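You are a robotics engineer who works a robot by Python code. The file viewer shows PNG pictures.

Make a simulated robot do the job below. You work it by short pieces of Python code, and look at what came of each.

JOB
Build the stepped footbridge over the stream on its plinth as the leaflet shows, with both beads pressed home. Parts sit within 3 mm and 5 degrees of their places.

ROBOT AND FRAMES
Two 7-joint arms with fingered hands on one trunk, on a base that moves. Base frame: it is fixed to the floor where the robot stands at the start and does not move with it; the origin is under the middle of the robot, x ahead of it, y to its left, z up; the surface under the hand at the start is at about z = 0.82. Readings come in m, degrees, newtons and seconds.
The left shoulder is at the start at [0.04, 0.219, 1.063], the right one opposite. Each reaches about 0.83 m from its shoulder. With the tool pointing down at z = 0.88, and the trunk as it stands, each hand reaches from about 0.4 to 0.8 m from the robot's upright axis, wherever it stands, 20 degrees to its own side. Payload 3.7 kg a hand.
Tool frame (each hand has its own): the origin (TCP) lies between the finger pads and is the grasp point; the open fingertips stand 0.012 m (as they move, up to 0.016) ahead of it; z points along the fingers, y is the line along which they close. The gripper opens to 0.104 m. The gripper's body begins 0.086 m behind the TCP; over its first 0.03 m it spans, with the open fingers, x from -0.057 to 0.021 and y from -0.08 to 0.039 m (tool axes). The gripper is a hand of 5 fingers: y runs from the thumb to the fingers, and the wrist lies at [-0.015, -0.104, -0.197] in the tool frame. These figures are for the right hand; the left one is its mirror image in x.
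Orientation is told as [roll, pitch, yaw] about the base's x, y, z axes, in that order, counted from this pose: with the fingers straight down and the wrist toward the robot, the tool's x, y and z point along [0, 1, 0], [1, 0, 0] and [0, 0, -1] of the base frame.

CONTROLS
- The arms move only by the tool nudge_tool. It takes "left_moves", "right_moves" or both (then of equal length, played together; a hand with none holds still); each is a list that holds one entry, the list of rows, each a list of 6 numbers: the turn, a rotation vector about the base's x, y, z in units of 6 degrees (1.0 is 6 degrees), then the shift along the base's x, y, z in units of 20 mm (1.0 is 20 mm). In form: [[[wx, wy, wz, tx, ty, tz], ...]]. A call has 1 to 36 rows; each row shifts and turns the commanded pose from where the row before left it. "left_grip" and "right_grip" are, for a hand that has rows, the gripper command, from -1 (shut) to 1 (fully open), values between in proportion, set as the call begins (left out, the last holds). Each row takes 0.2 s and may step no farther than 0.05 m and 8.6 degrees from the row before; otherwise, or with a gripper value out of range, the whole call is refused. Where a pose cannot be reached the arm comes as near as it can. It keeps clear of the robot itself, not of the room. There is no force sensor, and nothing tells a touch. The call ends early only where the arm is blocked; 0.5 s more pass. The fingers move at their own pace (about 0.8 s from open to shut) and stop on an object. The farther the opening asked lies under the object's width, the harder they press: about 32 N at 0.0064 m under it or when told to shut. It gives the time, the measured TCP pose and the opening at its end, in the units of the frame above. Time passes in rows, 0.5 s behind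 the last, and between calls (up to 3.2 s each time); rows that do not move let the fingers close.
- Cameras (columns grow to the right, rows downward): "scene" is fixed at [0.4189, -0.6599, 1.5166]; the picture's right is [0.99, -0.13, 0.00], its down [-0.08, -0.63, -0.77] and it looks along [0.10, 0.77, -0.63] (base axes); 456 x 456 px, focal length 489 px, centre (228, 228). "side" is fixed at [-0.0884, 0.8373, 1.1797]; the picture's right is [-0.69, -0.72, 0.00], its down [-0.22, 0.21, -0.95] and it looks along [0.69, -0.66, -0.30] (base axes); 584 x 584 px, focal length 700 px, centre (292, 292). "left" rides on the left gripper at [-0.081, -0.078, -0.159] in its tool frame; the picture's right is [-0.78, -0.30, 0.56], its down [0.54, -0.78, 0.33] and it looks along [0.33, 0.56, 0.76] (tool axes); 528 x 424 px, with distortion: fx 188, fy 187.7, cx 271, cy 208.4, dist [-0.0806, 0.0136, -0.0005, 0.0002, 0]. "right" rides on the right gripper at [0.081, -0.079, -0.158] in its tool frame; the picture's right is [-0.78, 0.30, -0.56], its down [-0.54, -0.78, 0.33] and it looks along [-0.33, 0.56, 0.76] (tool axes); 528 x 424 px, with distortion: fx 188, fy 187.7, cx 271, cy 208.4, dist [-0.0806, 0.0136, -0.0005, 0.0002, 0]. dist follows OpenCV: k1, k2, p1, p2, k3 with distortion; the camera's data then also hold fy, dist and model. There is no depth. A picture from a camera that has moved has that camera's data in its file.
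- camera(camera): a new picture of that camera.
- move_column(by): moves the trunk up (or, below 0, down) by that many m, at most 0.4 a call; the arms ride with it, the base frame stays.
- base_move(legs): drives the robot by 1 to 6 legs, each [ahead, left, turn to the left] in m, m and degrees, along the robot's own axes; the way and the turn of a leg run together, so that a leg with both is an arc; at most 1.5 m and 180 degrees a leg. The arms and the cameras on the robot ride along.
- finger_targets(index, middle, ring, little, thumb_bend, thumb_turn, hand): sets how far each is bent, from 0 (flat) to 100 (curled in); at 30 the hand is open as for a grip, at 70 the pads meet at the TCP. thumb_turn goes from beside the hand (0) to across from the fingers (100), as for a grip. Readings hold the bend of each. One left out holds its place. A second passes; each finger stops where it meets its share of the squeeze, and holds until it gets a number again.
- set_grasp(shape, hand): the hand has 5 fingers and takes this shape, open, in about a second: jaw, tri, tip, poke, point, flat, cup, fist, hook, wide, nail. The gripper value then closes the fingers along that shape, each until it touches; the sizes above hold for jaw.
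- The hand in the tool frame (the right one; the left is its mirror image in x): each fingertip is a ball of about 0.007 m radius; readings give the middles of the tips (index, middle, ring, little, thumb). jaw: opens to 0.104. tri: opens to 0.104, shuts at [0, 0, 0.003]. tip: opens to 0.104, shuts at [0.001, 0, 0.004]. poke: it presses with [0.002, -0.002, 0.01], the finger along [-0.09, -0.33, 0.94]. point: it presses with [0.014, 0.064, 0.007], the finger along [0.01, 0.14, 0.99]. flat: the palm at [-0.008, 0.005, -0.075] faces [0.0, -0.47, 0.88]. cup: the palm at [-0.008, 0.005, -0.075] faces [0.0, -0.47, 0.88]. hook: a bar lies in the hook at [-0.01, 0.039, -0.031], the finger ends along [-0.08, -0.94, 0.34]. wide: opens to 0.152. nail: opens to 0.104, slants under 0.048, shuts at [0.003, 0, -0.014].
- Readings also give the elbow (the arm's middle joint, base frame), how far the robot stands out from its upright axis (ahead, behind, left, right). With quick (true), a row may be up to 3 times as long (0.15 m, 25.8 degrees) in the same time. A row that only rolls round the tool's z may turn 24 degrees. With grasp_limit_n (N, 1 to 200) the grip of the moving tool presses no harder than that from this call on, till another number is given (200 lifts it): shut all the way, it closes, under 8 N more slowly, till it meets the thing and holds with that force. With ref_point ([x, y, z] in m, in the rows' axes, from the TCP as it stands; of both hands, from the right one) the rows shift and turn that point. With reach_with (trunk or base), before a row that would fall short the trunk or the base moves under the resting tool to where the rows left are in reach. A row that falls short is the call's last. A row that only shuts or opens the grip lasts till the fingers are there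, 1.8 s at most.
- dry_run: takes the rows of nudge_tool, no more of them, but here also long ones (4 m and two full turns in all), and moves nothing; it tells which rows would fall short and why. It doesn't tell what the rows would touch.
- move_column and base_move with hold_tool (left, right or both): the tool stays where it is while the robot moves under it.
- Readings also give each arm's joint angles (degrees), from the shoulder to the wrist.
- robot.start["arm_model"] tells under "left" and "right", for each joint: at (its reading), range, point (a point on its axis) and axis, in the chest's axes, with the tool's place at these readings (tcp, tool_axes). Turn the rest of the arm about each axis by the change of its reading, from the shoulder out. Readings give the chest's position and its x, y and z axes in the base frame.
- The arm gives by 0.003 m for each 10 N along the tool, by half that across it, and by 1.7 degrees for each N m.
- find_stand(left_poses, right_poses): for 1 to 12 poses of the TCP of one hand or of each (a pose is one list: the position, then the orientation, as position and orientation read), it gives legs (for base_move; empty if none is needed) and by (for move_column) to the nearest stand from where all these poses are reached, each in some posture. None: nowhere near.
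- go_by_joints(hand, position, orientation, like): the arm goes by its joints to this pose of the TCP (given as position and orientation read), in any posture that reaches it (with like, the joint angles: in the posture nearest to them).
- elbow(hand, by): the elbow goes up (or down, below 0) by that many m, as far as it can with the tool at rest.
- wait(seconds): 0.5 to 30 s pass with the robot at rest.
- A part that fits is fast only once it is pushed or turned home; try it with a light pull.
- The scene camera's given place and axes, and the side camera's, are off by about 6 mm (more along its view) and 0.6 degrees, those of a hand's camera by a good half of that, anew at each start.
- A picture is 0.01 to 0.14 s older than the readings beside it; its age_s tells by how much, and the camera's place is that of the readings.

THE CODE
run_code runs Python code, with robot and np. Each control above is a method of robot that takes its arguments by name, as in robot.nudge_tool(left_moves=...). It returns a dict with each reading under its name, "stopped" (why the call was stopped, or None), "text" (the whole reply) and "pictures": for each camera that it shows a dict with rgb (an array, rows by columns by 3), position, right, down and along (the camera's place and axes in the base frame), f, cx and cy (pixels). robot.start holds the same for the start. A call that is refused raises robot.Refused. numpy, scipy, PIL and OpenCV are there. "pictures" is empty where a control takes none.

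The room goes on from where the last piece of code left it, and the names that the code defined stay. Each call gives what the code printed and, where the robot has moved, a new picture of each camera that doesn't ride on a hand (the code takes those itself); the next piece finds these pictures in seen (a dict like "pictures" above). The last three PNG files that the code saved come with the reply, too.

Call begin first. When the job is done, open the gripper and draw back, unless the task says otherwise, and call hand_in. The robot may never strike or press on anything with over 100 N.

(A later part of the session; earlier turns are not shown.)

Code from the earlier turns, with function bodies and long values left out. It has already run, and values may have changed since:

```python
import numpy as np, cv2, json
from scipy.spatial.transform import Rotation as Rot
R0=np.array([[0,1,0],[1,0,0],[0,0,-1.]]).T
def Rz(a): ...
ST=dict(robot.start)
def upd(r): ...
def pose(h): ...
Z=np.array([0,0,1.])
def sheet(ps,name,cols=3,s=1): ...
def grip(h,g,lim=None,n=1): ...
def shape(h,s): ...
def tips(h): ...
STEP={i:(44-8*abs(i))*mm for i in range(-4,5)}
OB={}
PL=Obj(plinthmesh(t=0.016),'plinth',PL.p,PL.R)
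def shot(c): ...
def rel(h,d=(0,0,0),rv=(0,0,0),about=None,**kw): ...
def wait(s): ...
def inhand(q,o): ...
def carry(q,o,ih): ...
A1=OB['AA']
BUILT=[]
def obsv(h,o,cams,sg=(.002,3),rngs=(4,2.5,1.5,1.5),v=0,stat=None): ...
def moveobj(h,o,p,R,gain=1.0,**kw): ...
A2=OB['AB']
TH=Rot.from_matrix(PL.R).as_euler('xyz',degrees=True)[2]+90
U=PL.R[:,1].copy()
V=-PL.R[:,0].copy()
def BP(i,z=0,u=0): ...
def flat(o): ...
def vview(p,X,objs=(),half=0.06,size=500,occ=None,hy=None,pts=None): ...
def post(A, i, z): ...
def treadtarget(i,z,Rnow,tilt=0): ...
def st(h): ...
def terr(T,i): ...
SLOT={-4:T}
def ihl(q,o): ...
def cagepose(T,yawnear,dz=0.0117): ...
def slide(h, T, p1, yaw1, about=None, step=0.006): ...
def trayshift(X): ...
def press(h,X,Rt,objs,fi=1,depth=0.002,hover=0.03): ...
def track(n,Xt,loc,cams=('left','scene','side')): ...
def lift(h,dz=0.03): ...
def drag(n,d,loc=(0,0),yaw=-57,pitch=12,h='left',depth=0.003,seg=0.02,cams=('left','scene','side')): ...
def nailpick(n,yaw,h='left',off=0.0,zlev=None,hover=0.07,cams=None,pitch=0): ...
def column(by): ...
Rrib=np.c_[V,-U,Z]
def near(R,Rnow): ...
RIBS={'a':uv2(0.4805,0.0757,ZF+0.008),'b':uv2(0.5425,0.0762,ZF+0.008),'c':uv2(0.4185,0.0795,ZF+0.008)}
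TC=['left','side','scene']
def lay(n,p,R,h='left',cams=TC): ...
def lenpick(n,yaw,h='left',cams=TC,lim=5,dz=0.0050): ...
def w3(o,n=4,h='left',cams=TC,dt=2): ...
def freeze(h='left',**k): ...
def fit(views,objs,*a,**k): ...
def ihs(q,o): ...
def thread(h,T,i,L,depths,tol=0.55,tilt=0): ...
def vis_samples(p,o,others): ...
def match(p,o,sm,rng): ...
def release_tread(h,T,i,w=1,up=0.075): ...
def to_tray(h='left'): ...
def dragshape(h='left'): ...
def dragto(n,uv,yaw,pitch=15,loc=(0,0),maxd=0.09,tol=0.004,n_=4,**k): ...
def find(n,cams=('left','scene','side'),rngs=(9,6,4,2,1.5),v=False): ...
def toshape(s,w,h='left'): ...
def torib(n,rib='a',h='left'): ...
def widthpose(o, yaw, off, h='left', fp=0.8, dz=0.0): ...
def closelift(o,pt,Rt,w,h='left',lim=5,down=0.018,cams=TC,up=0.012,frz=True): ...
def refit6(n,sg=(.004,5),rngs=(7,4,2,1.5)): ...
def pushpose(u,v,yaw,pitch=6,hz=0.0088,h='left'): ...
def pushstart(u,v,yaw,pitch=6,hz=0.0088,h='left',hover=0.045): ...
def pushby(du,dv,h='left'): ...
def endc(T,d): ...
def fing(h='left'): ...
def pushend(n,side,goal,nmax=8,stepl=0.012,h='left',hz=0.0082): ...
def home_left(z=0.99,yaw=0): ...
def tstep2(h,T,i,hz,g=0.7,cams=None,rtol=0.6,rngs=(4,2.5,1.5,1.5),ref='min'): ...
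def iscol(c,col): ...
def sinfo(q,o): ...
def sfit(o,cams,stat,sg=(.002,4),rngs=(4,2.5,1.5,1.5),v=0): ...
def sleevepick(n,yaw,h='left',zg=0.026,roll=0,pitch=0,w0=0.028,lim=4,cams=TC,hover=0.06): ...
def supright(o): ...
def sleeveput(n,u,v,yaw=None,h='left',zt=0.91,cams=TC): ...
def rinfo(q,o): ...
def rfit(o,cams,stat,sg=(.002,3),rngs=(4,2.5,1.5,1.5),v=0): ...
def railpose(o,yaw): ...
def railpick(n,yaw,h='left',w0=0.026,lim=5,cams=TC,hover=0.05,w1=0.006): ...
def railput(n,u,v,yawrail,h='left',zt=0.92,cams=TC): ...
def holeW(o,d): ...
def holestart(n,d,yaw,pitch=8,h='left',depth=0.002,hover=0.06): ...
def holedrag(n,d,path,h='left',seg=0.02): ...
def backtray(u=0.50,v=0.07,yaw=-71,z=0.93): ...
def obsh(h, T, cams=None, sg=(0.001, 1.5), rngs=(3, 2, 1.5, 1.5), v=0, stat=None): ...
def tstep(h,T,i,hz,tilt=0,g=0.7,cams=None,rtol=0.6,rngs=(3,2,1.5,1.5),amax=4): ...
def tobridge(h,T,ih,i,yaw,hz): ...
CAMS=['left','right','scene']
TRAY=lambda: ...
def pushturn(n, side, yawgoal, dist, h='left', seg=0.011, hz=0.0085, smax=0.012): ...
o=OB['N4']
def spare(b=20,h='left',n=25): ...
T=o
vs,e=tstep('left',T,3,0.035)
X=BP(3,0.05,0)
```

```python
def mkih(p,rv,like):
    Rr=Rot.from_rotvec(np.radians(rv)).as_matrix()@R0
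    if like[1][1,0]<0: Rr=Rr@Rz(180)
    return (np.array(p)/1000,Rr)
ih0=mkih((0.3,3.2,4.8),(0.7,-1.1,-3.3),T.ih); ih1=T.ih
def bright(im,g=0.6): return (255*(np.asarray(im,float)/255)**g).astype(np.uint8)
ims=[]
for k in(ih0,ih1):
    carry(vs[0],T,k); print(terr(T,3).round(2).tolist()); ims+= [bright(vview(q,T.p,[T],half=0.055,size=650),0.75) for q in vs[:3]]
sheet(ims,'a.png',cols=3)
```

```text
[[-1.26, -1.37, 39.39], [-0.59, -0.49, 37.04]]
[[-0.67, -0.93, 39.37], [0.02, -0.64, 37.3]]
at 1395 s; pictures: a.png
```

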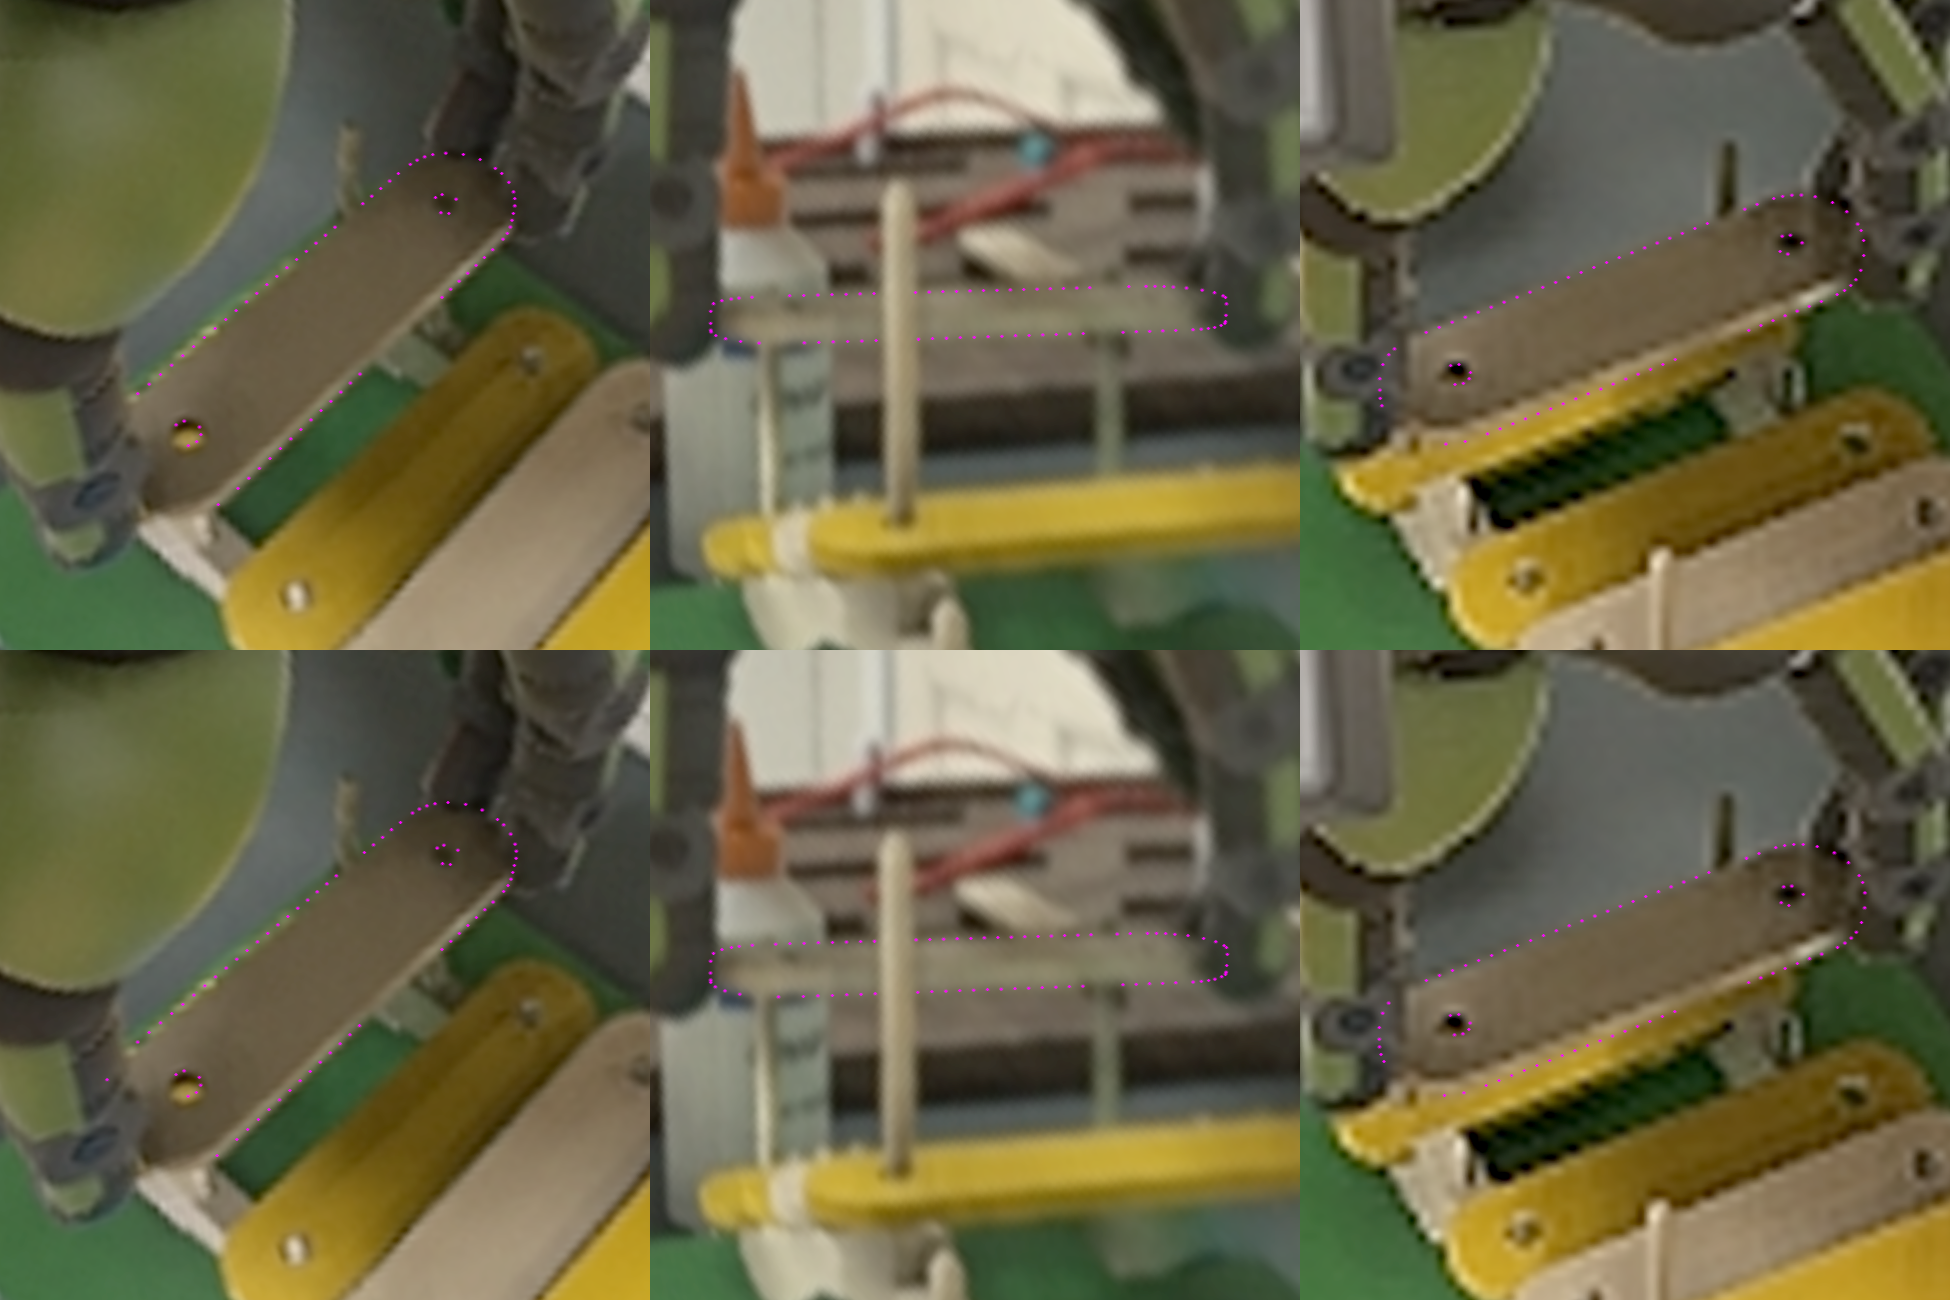

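```python
ANCHOR=[True]
def obsh(h,T,cams=None,sg=(.001,1.5),rngs=(3,2,1.5,1.5),v=0,stat=None):
    cams=cams or CAMS; anch=ANCHOR[0] and stat is None; stat=[PL]+BUILT if stat is None else stat
    vs=[shot(c) for c in cams]; vs[0]['sig']=(0.0015,0.25); carry(vs[0],T,T.ih); fit(vs,stat,v=0,occ=[T]); carry(vs[0],T,T.ih)
    if anch:
        p,R=T.p.copy(),T.R.copy(); v2=[dict(q) for q in vs]
        for q in v2: q['sig']=(0.00005,0.01)
        fit(v2,[T]+stat,{T:[sg[0]]*3+[sg[1]]*3},v=v,rngs=rngs); T.free=((T.p-p)@np.c_[U,V,Z]*1000).round(1); T.p,T.R=p,R
    else:
        fit(vs,[T]+stat,{T:[sg[0]]*3+[sg[1]]*3},v=v,rngs=rngs); T.ih=inhand(vs[0],T); T.free=None
    return vs
def tstep(h,T,i,hz,tilt=0,g=0.7,cams=None,rtol=0.6,rngs=(3,2,1.5,1.5),amax=4):
    p,R=treadtarget(i,STEP[i]+hz,T.R,tilt)
    rv=np.degrees(Rot.from_matrix(R@T.R.T).as_rotvec()); a=np.array([rv@U,rv@V,rv[2]]); thr=np.array([3.5,1.5,rtol])
    a=np.clip(np.where(np.abs(a)>thr*(0.4 if (np.abs(a)>thr).any() else 1),a*0.8,0),-amax,amax); rv=a[0]*U+a[1]*V+a[2]*Z
    dR=Rot.from_rotvec(np.radians(rv)).as_matrix(); t=pose(h)[0]; d=p-T.p; d[:2]*=g if np.abs(d[:2]).max()<0.002 else 0.95
    rel(h,d+(dR@(t-T.p)-(t-T.p)),rv,v=False,step=0.008); T.p=T.p+d; T.R=dR@T.R
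    vs=obsh(h,T,cams,rngs=rngs); e=terr(T,i); print('h%.1f'%(hz*1000),e.round(2).tolist(),'tiltU %.1f'%np.degrees(np.arcsin(-T.R[:,2]@V)),'free fit',T.free)
    if T.free is not None and T.free[2]>1.5: e=e+[0,0,T.free[2]]
    return vs,e
T.ih=ih0; vs=obsh('left',T)
vs,e=tstep('left',T,3,0.025)
vs,e=tstep('left',T,3,0.016)
vs.append(shot('side')); X=BP(3,0.04,0)
sheet([bright(vview(q,X,[T],half=0.08,size=700),0.75) for q in vs],'a.png',cols=2)
```

```text
h25.0 [[-0.62, -0.51, 25.61], [0.07, -0.16, 25.26]] tiltU -0.5 free fit [ 0.6  0.3 -0.2]
h16.0 [[-0.34, 0.14, 17.44], [0.32, 0.55, 17.06]] tiltU -0.5 free fit [ 0.5  0.3 -0.7]
at 1396 s; pictures: scene, side, a.png
```

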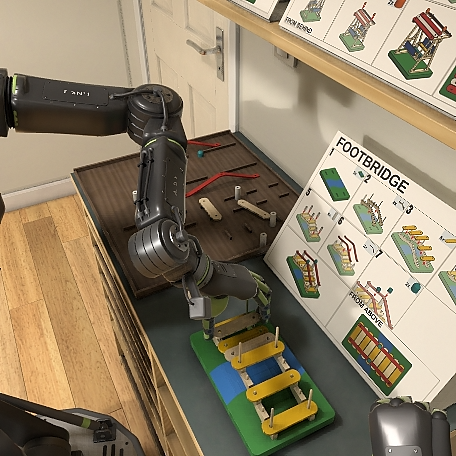

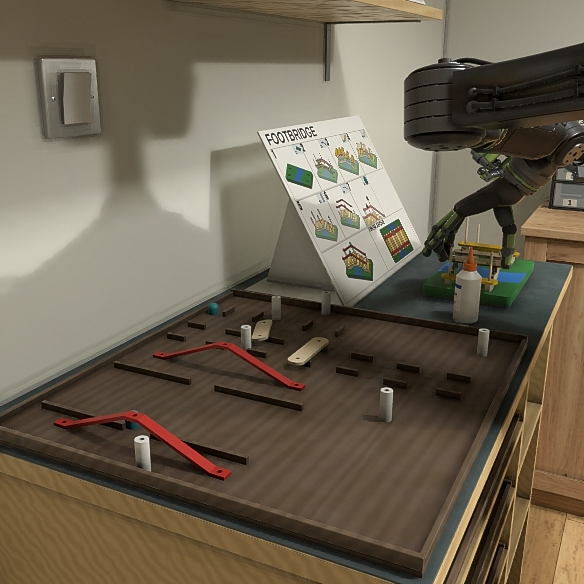

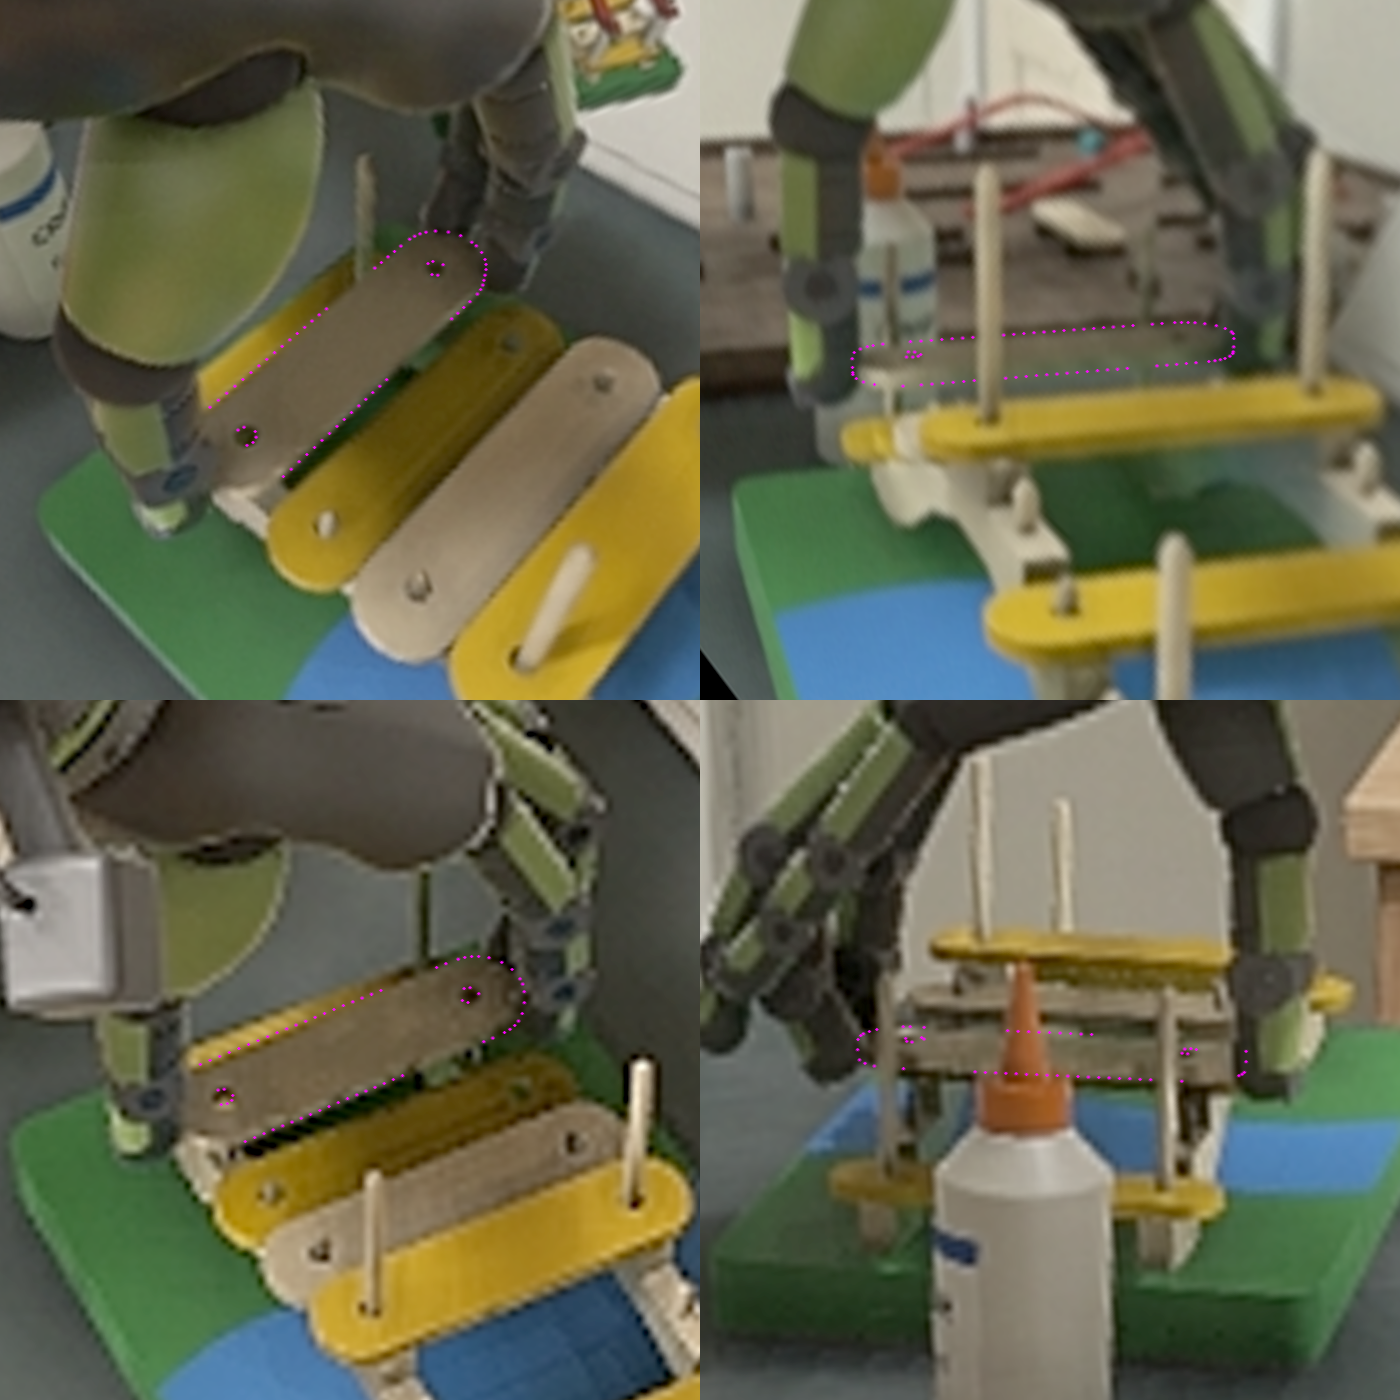

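```python
vs,e=thread('left',T,3,0.009,(0.001,0.004,0.0068),tol=0.7)
vs.append(shot('side')); X=BP(3,0.03,0)
sheet([bright(vview(q,X,[T],half=0.07,size=700),0.75) for q in vs],'a.png',cols=2)
```

```text
h15.0 [[-0.76, -0.73, 15.07], [-0.12, -0.37, 14.6]] tiltU -0.5 free fit [ 0.4  0.2 -0.4]
h11.0 [[0.05, -0.33, 11.65], [0.66, 0.22, 10.51]] tiltU -0.4 free fit [ 0.4  0.3 -0.8]
h8.0 [[0.24, -0.04, 8.34], [0.84, 0.44, 7.11]] tiltU -0.4 free fit [ 0.4  0.2 -0.5]
h5.0 [[0.17, 0.23, 5.94], [0.76, 0.63, 4.45]] tiltU -0.3 free fit [ 0.2 -0.1 -0.2]
h2.2 [[0.07, -0.17, 2.57], [0.65, 0.39, 1.16]] tiltU -0.2 free fit [ 0.  -0.  -0.2]
at 1399 s; pictures: scene, side, a.png
```

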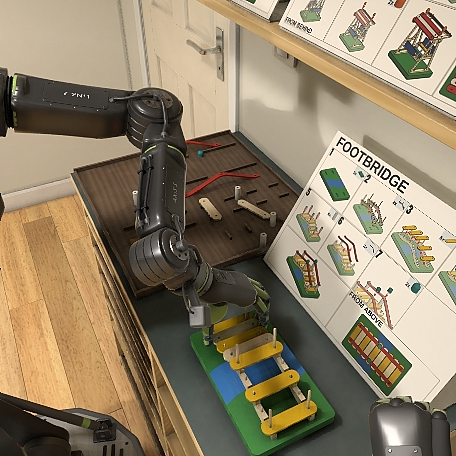

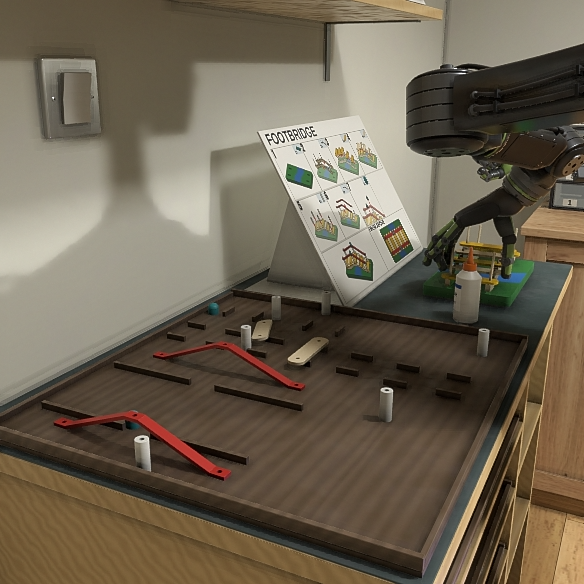

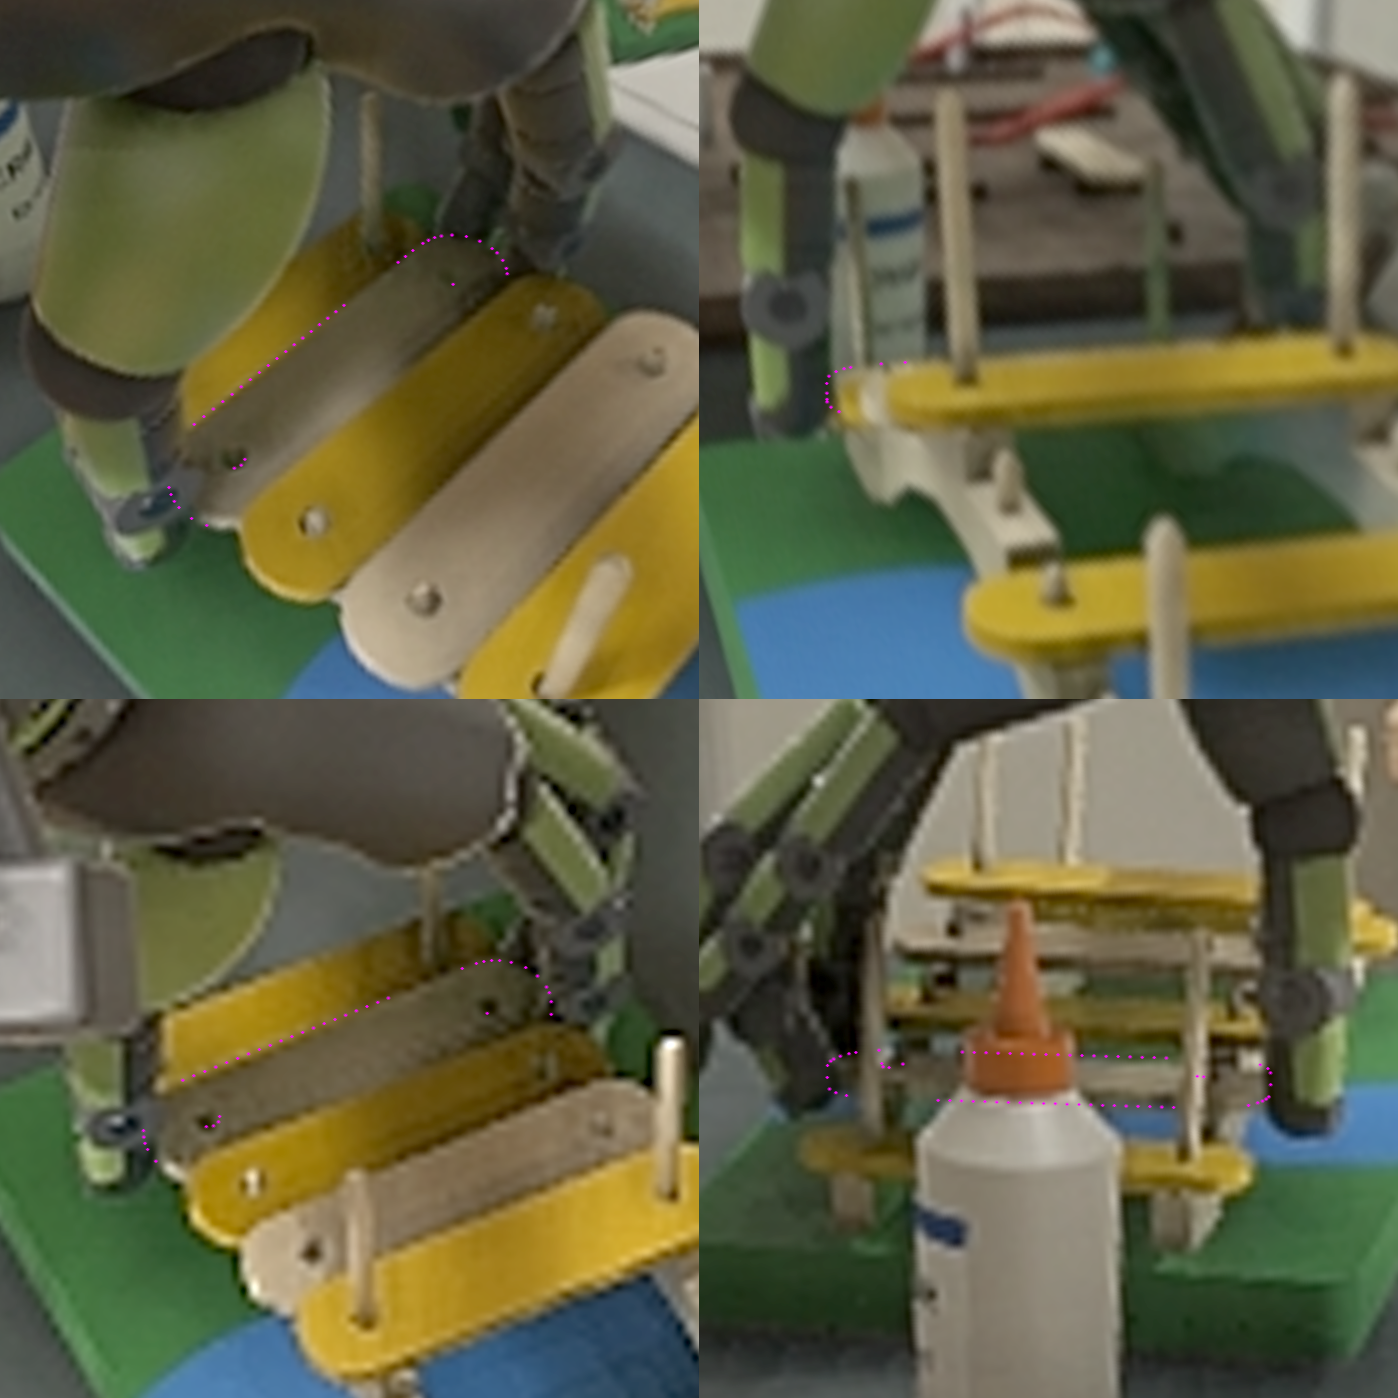

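```python
def release_ft(h,T,i,up=0.1):
    for k in range(14):
        upd(robot.finger_targets(hand=h,index=30,middle=30,thumb_bend=30)); b=ST[h+'_bend']; print(b,(tips(h)[[0,1,4],1]*1000).round(1))
        if max(b[0],b[1],b[4])<32: break
    assert tips(h)[4,1]<-0.054 and tips(h)[0,1]>0.054
    rel(h,(0,0,0.02),step=0.007,v=False); rel(h,(0,0,up-0.02),step=0.015,v=False)
    T.p,T.R=treadtarget(i,STEP[i],T.R)
    vs=obsv(h,T,CAMS[:3],sg=(.002,4)); print('seated',terr(T,i).round(2).tolist(),'tilt',np.degrees(np.arcsin(-T.R[:,2]@V)).round(1))
    if T not in BUILT: BUILT.append(T)
    SLOT[i]=T; return vs
vs=release_ft('left',T,3)
sheet([vview(q,X,[T],half=0.07,size=650) for q in vs],'a.png',cols=3)
```

```text
[37.0, 31.0, 20.0, 23.0, 8.0, 97.0] [ 48.3  58.4 -64. ]
[33.0, 31.0, 20.0, 23.0, 31.0, 98.0] [ 54.7  58.4 -58.1]
[30.0, 31.0, 20.0, 23.0, 36.0, 98.0] [ 57.9  58.4 -58.1]
[33.0, 31.0, 20.0, 23.0, 27.0, 98.0] [ 55.3  58.4 -60.2]
[35.0, 31.0, 20.0, 23.0, 28.0, 98.0] [ 52.1  58.4 -60.2]
[36.0, 31.0, 20.0, 23.0, 28.0, 98.0] [ 50.7  58.4 -60.2]
[37.0, 31.0, 20.0, 23.0, 28.0, 98.0] [ 50.7  58.4 -60.2]
[37.0, 31.0, 20.0, 23.0, 28.0, 98.0] [ 50.7  58.4 -60.2]
[37.0, 31.0, 20.0, 23.0, 28.0, 98.0] [ 50.7  58.4 -60.2]
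[37.0, 31.0, 20.0, 23.0, 28.0, 98.0] [ 50.7  58.4 -60.2]
[37.0, 31.0, 20.0, 23.0, 31.0, 98.0] [ 50.7  58.4 -56.5]
[36.0, 31.0, 20.0, 23.0, 29.0, 98.0] [ 51.7  58.4 -59.6]
[33.0, 31.0, 20.0, 23.0, 28.0, 98.0] [ 54.6  58.4 -59.6]
[36.0, 31.0, 20.0, 23.0, 28.0, 98.0] [ 51.   58.4 -59.6]
Traceback (most recent call last):
  File "code153", line 11, in <module>
    vs=release_ft('left',T,3)
  File "code153", line 5, in release_ft
    assert tips(h)[4,1]<-0.054 and tips(h)[0,1]>0.054
           ^^^^^^^^^^^^^^^^^^^^^^^^^^^^^^^^^^^^^^^^^^
AssertionError
at 1416 s; pictures: scene, side
```

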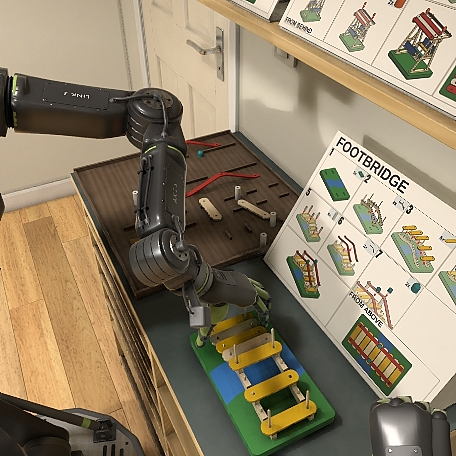

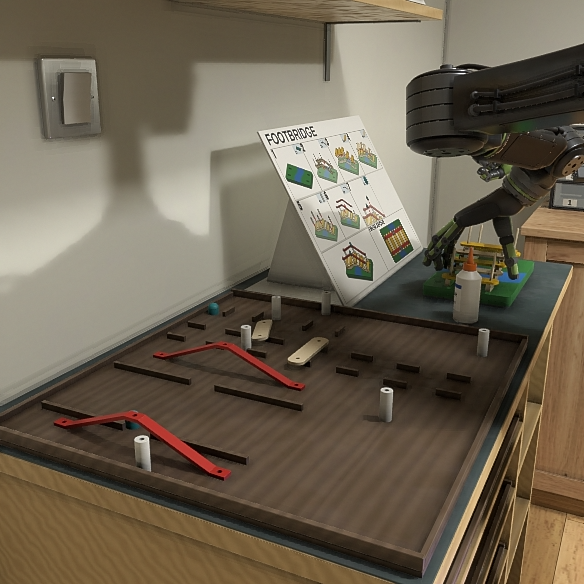

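```python
for k in range(4):
    upd(robot.finger_targets(hand='left',index=20)); print(ST['left_bend'],(tips('left')[[0,1,4]]*1000).round(1).tolist())
wait(1); print(ST['left_bend'],(tips('left')[[0,1,4]]*1000).round(1).tolist())
T.p,T.R=treadtarget(3,STEP[3],T.R)
vs=[shot(c) for c in CAMS+['side']]; fit(vs,[PL]+BUILT,v=1,occ=[T])
sheet([bright(vview(q,X,[T,A1,A2],half=0.07,size=700),0.75) for q in vs],'a.png',cols=2)
```

```text
[27.0, 31.0, 20.0, 23.0, 34.0, 98.0] [[-7.2, 66.4, -1.2], [11.5, 58.4, 2.5], [2.1, -59.6, 2.1]]
[22.0, 31.0, 20.0, 23.0, 34.0, 98.0] [[-8.5, 71.0, -4.4], [11.5, 58.4, 2.5], [2.1, -59.6, 2.1]]
[20.0, 31.0, 20.0, 23.0, 21.0, 98.0] [[-8.0, 72.1, -3.2], [11.5, 58.4, 2.5], [1.6, -57.4, 1.6]]
[20.0, 31.0, 20.0, 23.0, 36.0, 98.0] [[-8.0, 72.1, -3.2], [11.5, 58.4, 2.5], [0.9, -52.0, 1.7]]
[20.0, 31.0, 20.0, 23.0, 36.0, 98.0] [[-8.0, 72.1, -3.2], [11.5, 58.4, 2.5], [0.9, -52.0, 1.7]]
 fit 0p:162/273(0.18) 0w:145/165(0.21) 0w:107/150(0.15) 0y:76/76(0.09) 0y:17/49(0.27) 0y:52/54(0.27) 0y:81/81(0.27) 0y:85/85(0.38) 0w:46/46(0.20) 1p:136/208(0.14) 1w:97/201(0.13) 1w:124/180(0.23) 1y:86/86(0.12) 1y:4/8(0.20) 1y:5/6(0.35) 1y:79/81(0.16) 1y:79/80(0.10) 2p:198/283(0.14) 2w:114/180(0.24) 2w:96/156(0.19) 2y:81/82(0.19) 2y:31/45(0.14) 2y:53/55(0.33) 2y:87/90(0.11) 2y:81/81(0.22) 2w:37/37(0.07) 3p:123/304(0.39) 3w:27/129(0.64) 3w:62/123(0.27) 3y:7/15(0.21) 3y:47/89(0.29) 3y:46/72(0.18) 3y:34/44(0.20) 3w:29/40(0.16)
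at 1421 s; pictures: scene, side, a.png
```

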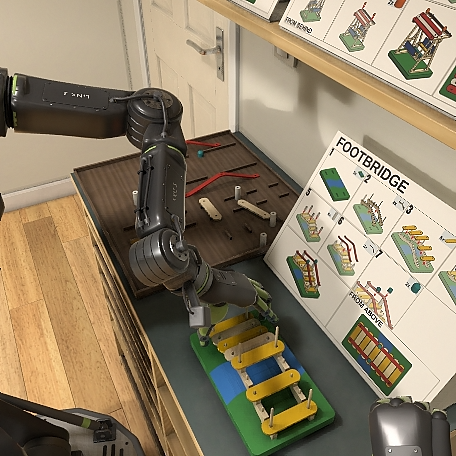

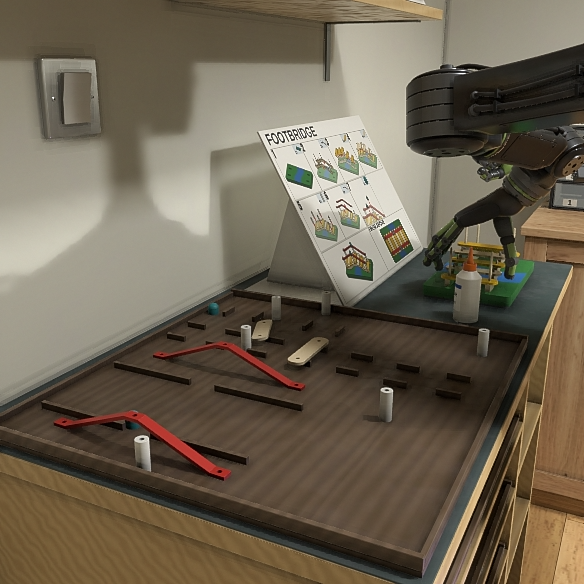

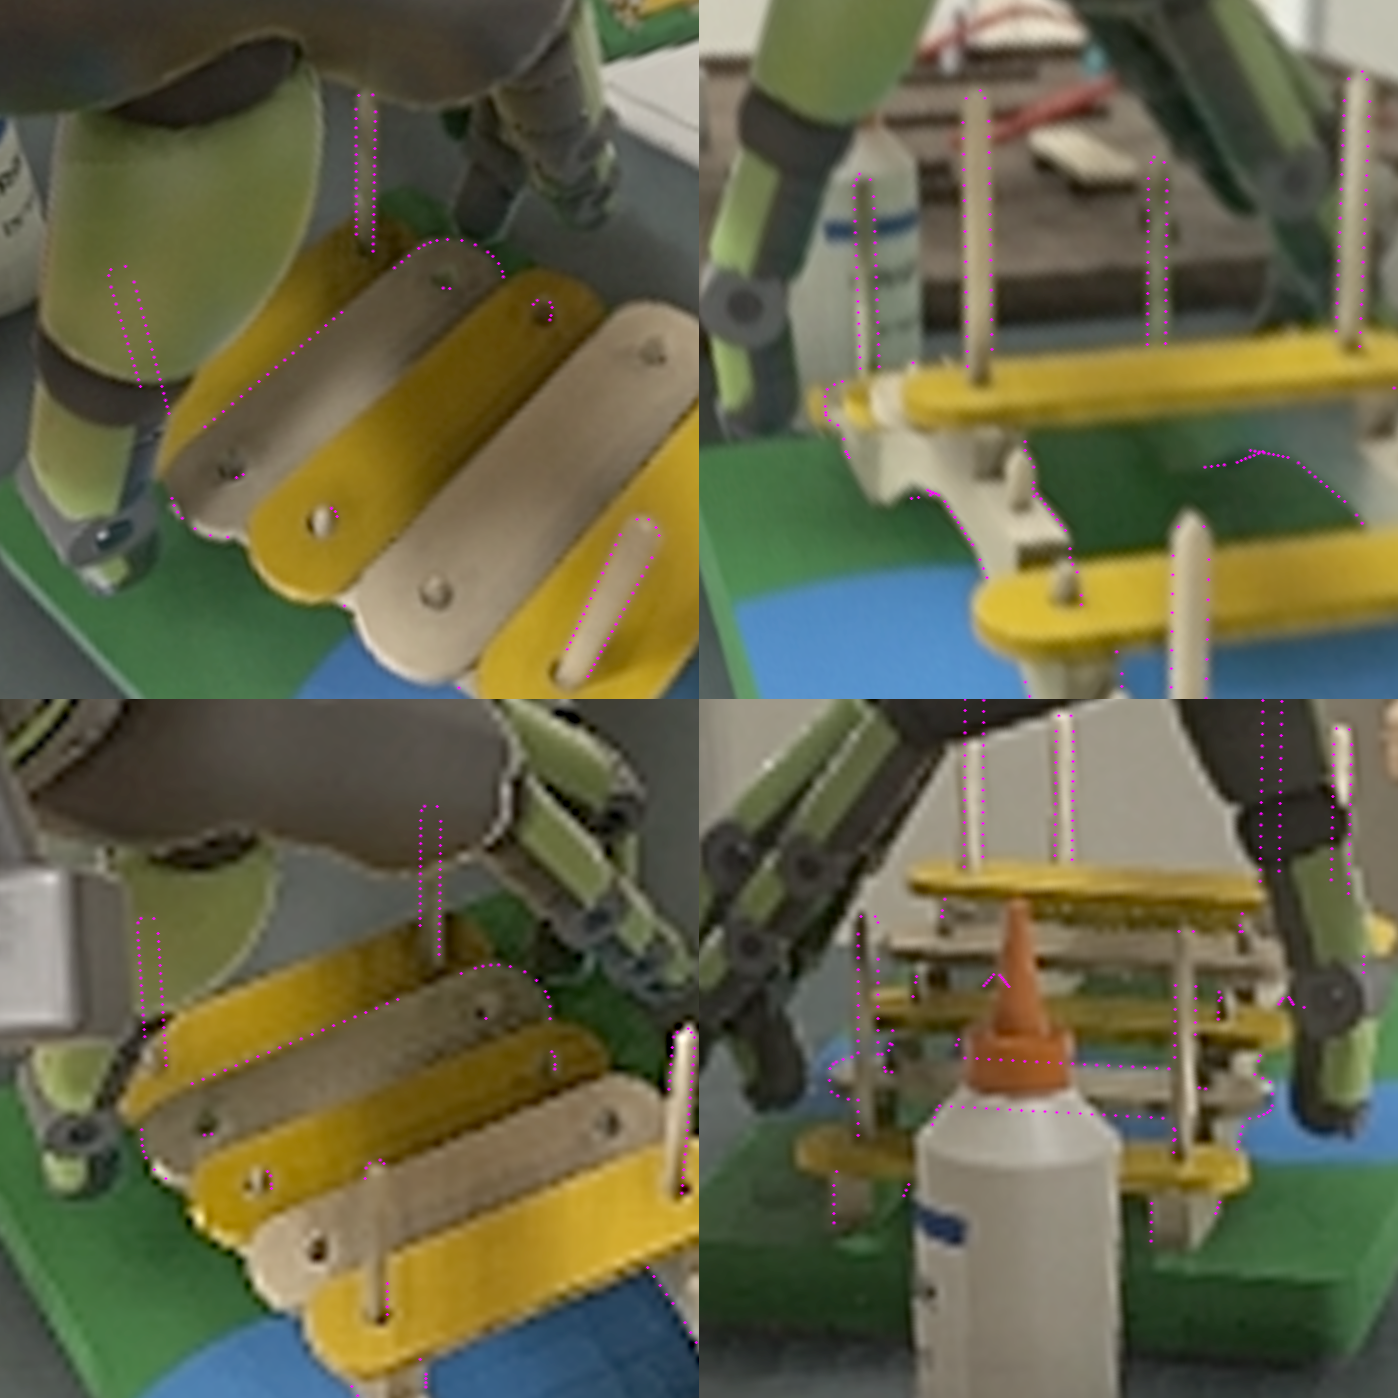

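```python
def finish(h,T,i,up=0.1):
    rel(h,(0,0,0.02),step=0.007,v=False); rel(h,(0,0,up-0.02),step=0.015,v=False)
    T.p,T.R=treadtarget(i,STEP[i],T.R)
    if T not in BUILT: BUILT.append(T)
    SLOT[i]=T; return survey()
def survey(v=0):
    vs=[shot(c) for c in CAMS+['side']]; fr={A1:[.0005]*3+[1,.2,.2],A2:[.0005]*3+[1,.2,.2]}
    for t in SLOT.values(): fr[t]=[.0007]*3+[1.5,1,1]
    fit(vs,[PL]+BUILT,fr,v=v,rngs=(3,2,1.5,1.5))
    for A in(A2,A1):
        print('arch',[((post(A,i,z)-BP(i,z,0))@np.c_[U,V]*1000).round(1).tolist() for i,z in((-4,0),(4,0),(0,0.094))],'z',round((A.p[2]-PL.p[2])*1000,2))
    for i in sorted(SLOT): print(i,terr(SLOT[i],i).round(1).tolist(),end=' | ')
    print(); return vs
vs=finish('left',T,3)
sheet([vview(q,BP(0,0.04),[],half=0.13,size=650) for q in vs[:3]],'a.png',cols=3)
```

```text
arch [[-32.1, -0.1], [-32.5, -0.1], [-32.7, -0.1]] z 0.12
arch [[31.8, 0.6], [31.3, 0.6], [31.1, 0.5]] z 0.22
-4 [[-0.1, 0.3, -0.2], [0.0, -0.2, 0.0]] | -2 [[0.0, -0.3, -0.1], [0.2, -0.5, 0.1]] | 0 [[0.7, 0.3, -0.0], [0.8, -0.6, -0.1]] | 1 [[0.2, -0.3, -0.2], [0.4, -0.4, 0.3]] | 2 [[-0.3, 0.4, -0.3], [-0.1, -0.4, -0.1]] | 3 [[-0.3, -0.2, -0.0], [-0.1, 0.3, 0.1]] | 4 [[0.3, 0.5, -0.1], [0.5, -0.2, -0.1]] |
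at 1424 s; pictures: scene, side, a.png
```

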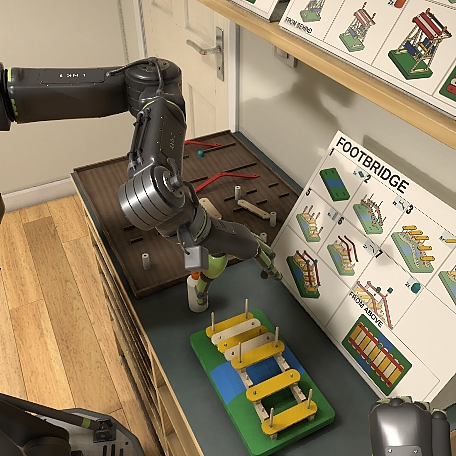

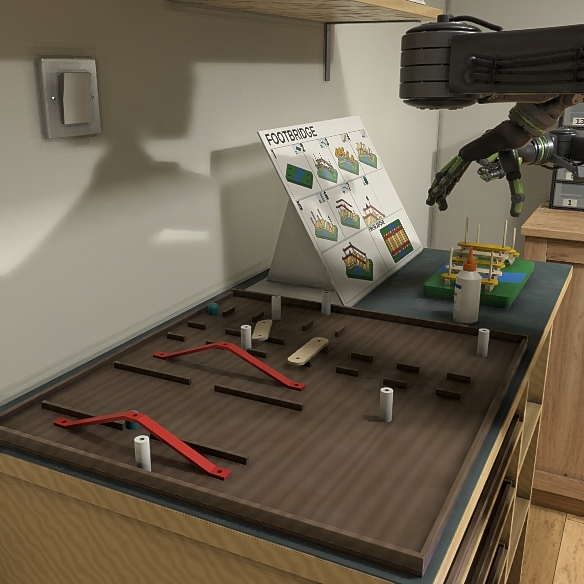

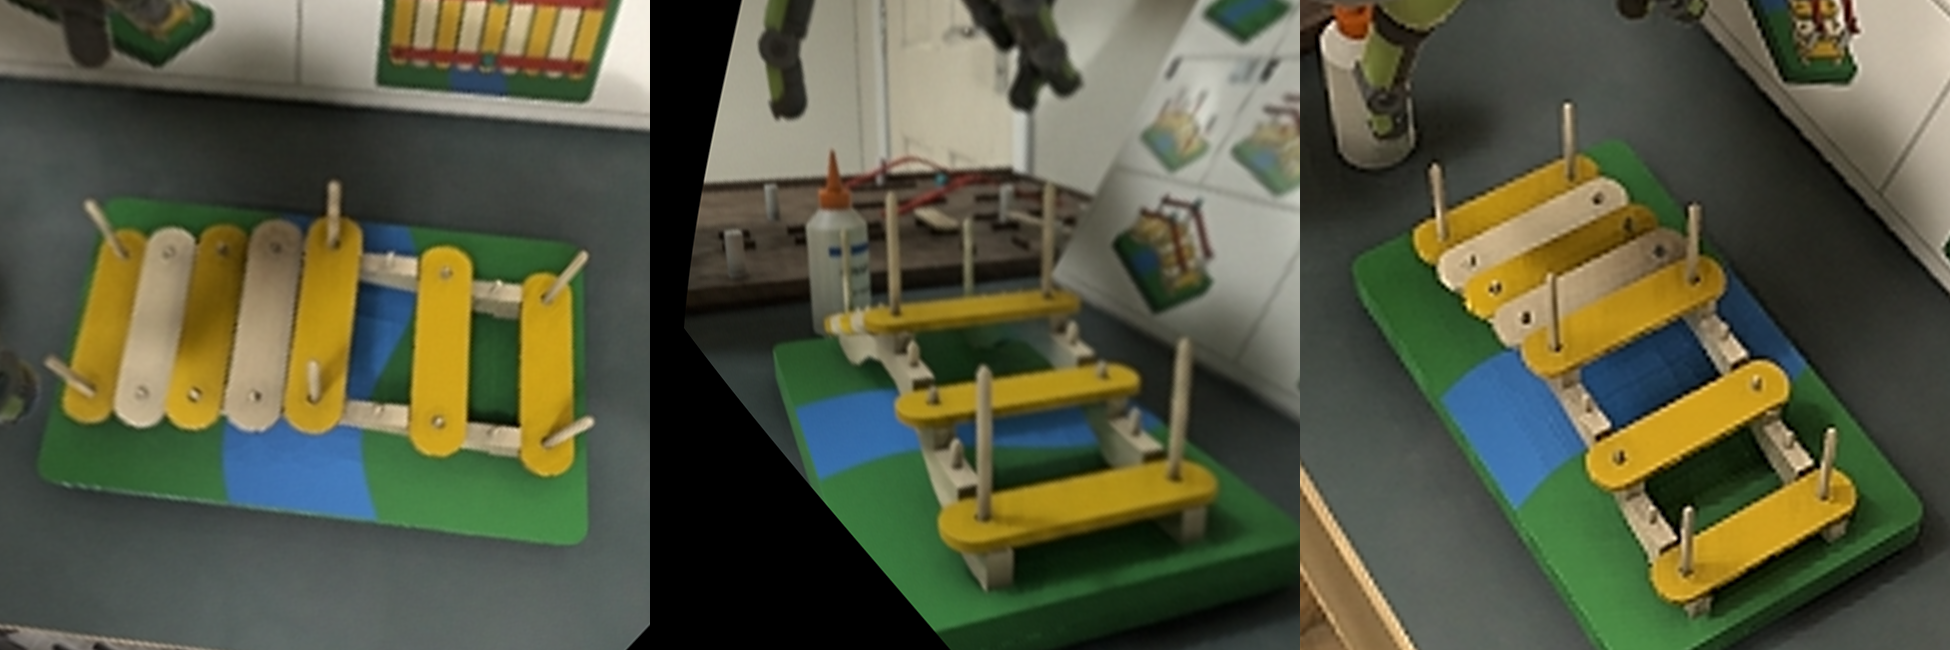

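```python
grip('left',1,lim=200)
backtray(0.543,0.076)
o=OB['N1']; refit6('N1',sg=(.002,2))
vs=lenpick('N1',-71,dz=0.005); freeze(); vs=w3(o,1,dt=0.5)
o.ih=inhand(vs[0],o); rel('left',(0,0,0.012),step=0.008,v=False)
sheet([vview(q,o.p,[o],half=0.08,size=640) for q in vs],'a.png',cols=3)
```

```text
left [0.489 0.246 0.933] elbow [0.1816, 0.4146, 1.1752] q [79.2, 72.4, -87.9, 89.2, 120.5, -62.7, -64.8] clear (np.float64(0.045), 'shelf')
N1 uvz 0.543 0.0767 0.0078 [ -1.    0.2 109.9]
  servo 1 err mm [-0.06  1.37 -0.06] deg [ 0.14 -0.06 -0.03] sd [0.06 0.04 0.1 ]
  servo 1 err mm [-0.13  0.12  0.18] deg [ 0.16  0.08 -0.09] sd [0.07 0.05 0.09]
  w 0.0896 [[-8.2, 49.6, 6.1], [7.8, 52.0, 4.2], [0.4, -48.1, 2.8]]
   (array([1.9, 2. , 4.2]), array([ 2.7, -1.5, -4.1]))
  lifted 0.0894 (array([2.3, 1.8, 4.3]), array([ 2.5, -1.1, -4.6])) z 16.6
(array([2.3, 1.8, 4.3]), array([ 2.6,  1.4, -4.6])) 0.081 [[-8.4, 46.7, 5.8], [8.2, 52.0, 4.0], [0.4, -48.1, 2.8]]
at 1453 s; pictures: scene, side, a.png
```

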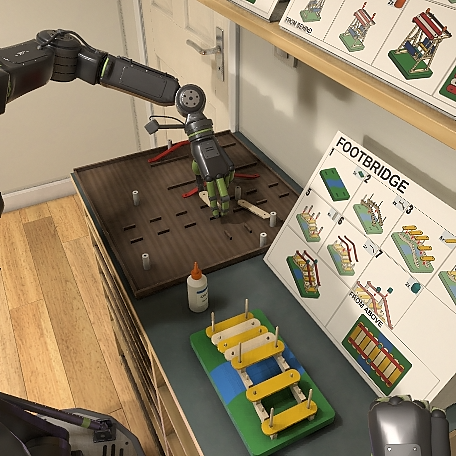

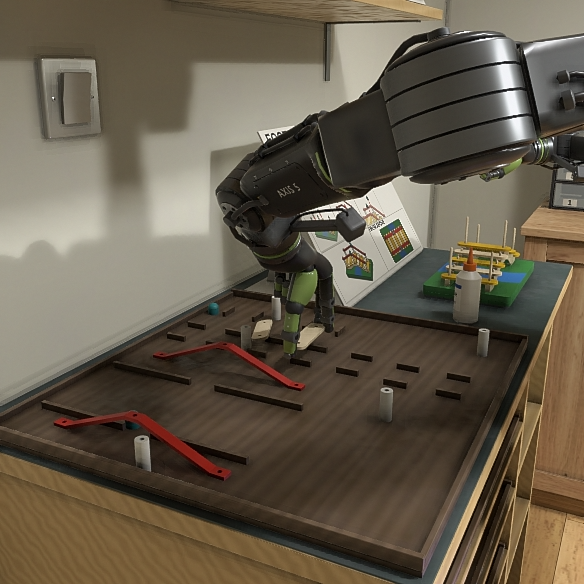

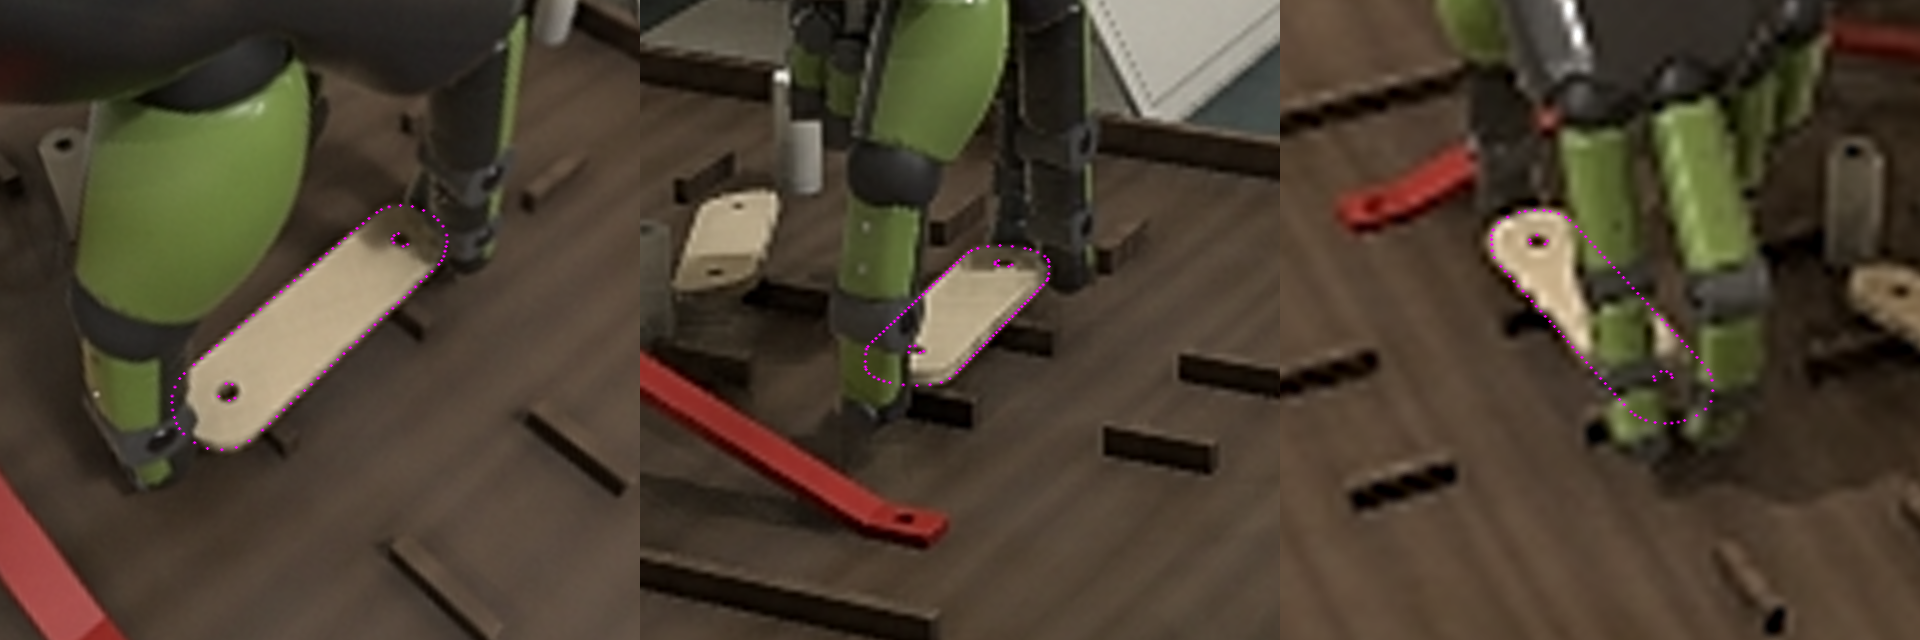

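```python
vs=obsh('left',o,TC,stat=TRAY()); RR=near(Rrib,o.R)
moveobj('left',o,RIBS['b']+0.003*Z,RR,step=0.006); vs=obsh('left',o,TC,stat=TRAY()); rel('left',RIBS['b']-0.0003*Z-o.p,v=False)
grip('left',1,lim=200); lift('left',0.04); o.p=RIBS['b'].copy(); o.R=RR; refit6('N1',sg=(.002,2)); o.gone=False
shape('left','jaw'); shape('left','tri'); grip('left',1,lim=200); wait(1); print(ST['left_bend'],(tips('left')*1000).round(1).tolist())
spare(5); wait(1); print(ST['left_bend'],(tips('left')*1000).round(1).tolist())
vs=[shot(c) for c in TC]
sheet([vview(q,o.p+0.06*Z,[o],half=0.1,size=640) for q in vs],'a.png',cols=3)
```

```text
N1 uvz 0.5434 0.0768 0.0079 [ -0.8   0.2 110.5]
[31.0, 30.0, 95.0, 96.0, 34.0, 97.0] [[-9.1, 56.4, 3.1], [8.1, 58.4, 3.6], [25.2, -6.8, -54.5], [36.8, -8.6, -62.1], [-0.2, -60.5, 0.8]]
3 [31.0, 30.0, 5.0, 5.0, 34.0, 98.0] [[-9.1, 56.4, 3.1], [8.1, 58.4, 3.6], [32.5, 91.9, -17.3], [51.4, 73.5, -33.7], [-0.2, -60.5, 0.8]]
[31.0, 30.0, 5.0, 5.0, 34.0, 98.0] [[-9.1, 56.4, 3.1], [8.1, 58.4, 3.6], [32.5, 91.9, -17.3], [51.4, 73.5, -33.7], [-0.2, -60.5, 0.8]]
at 1466 s; pictures: scene, side, a.png
```

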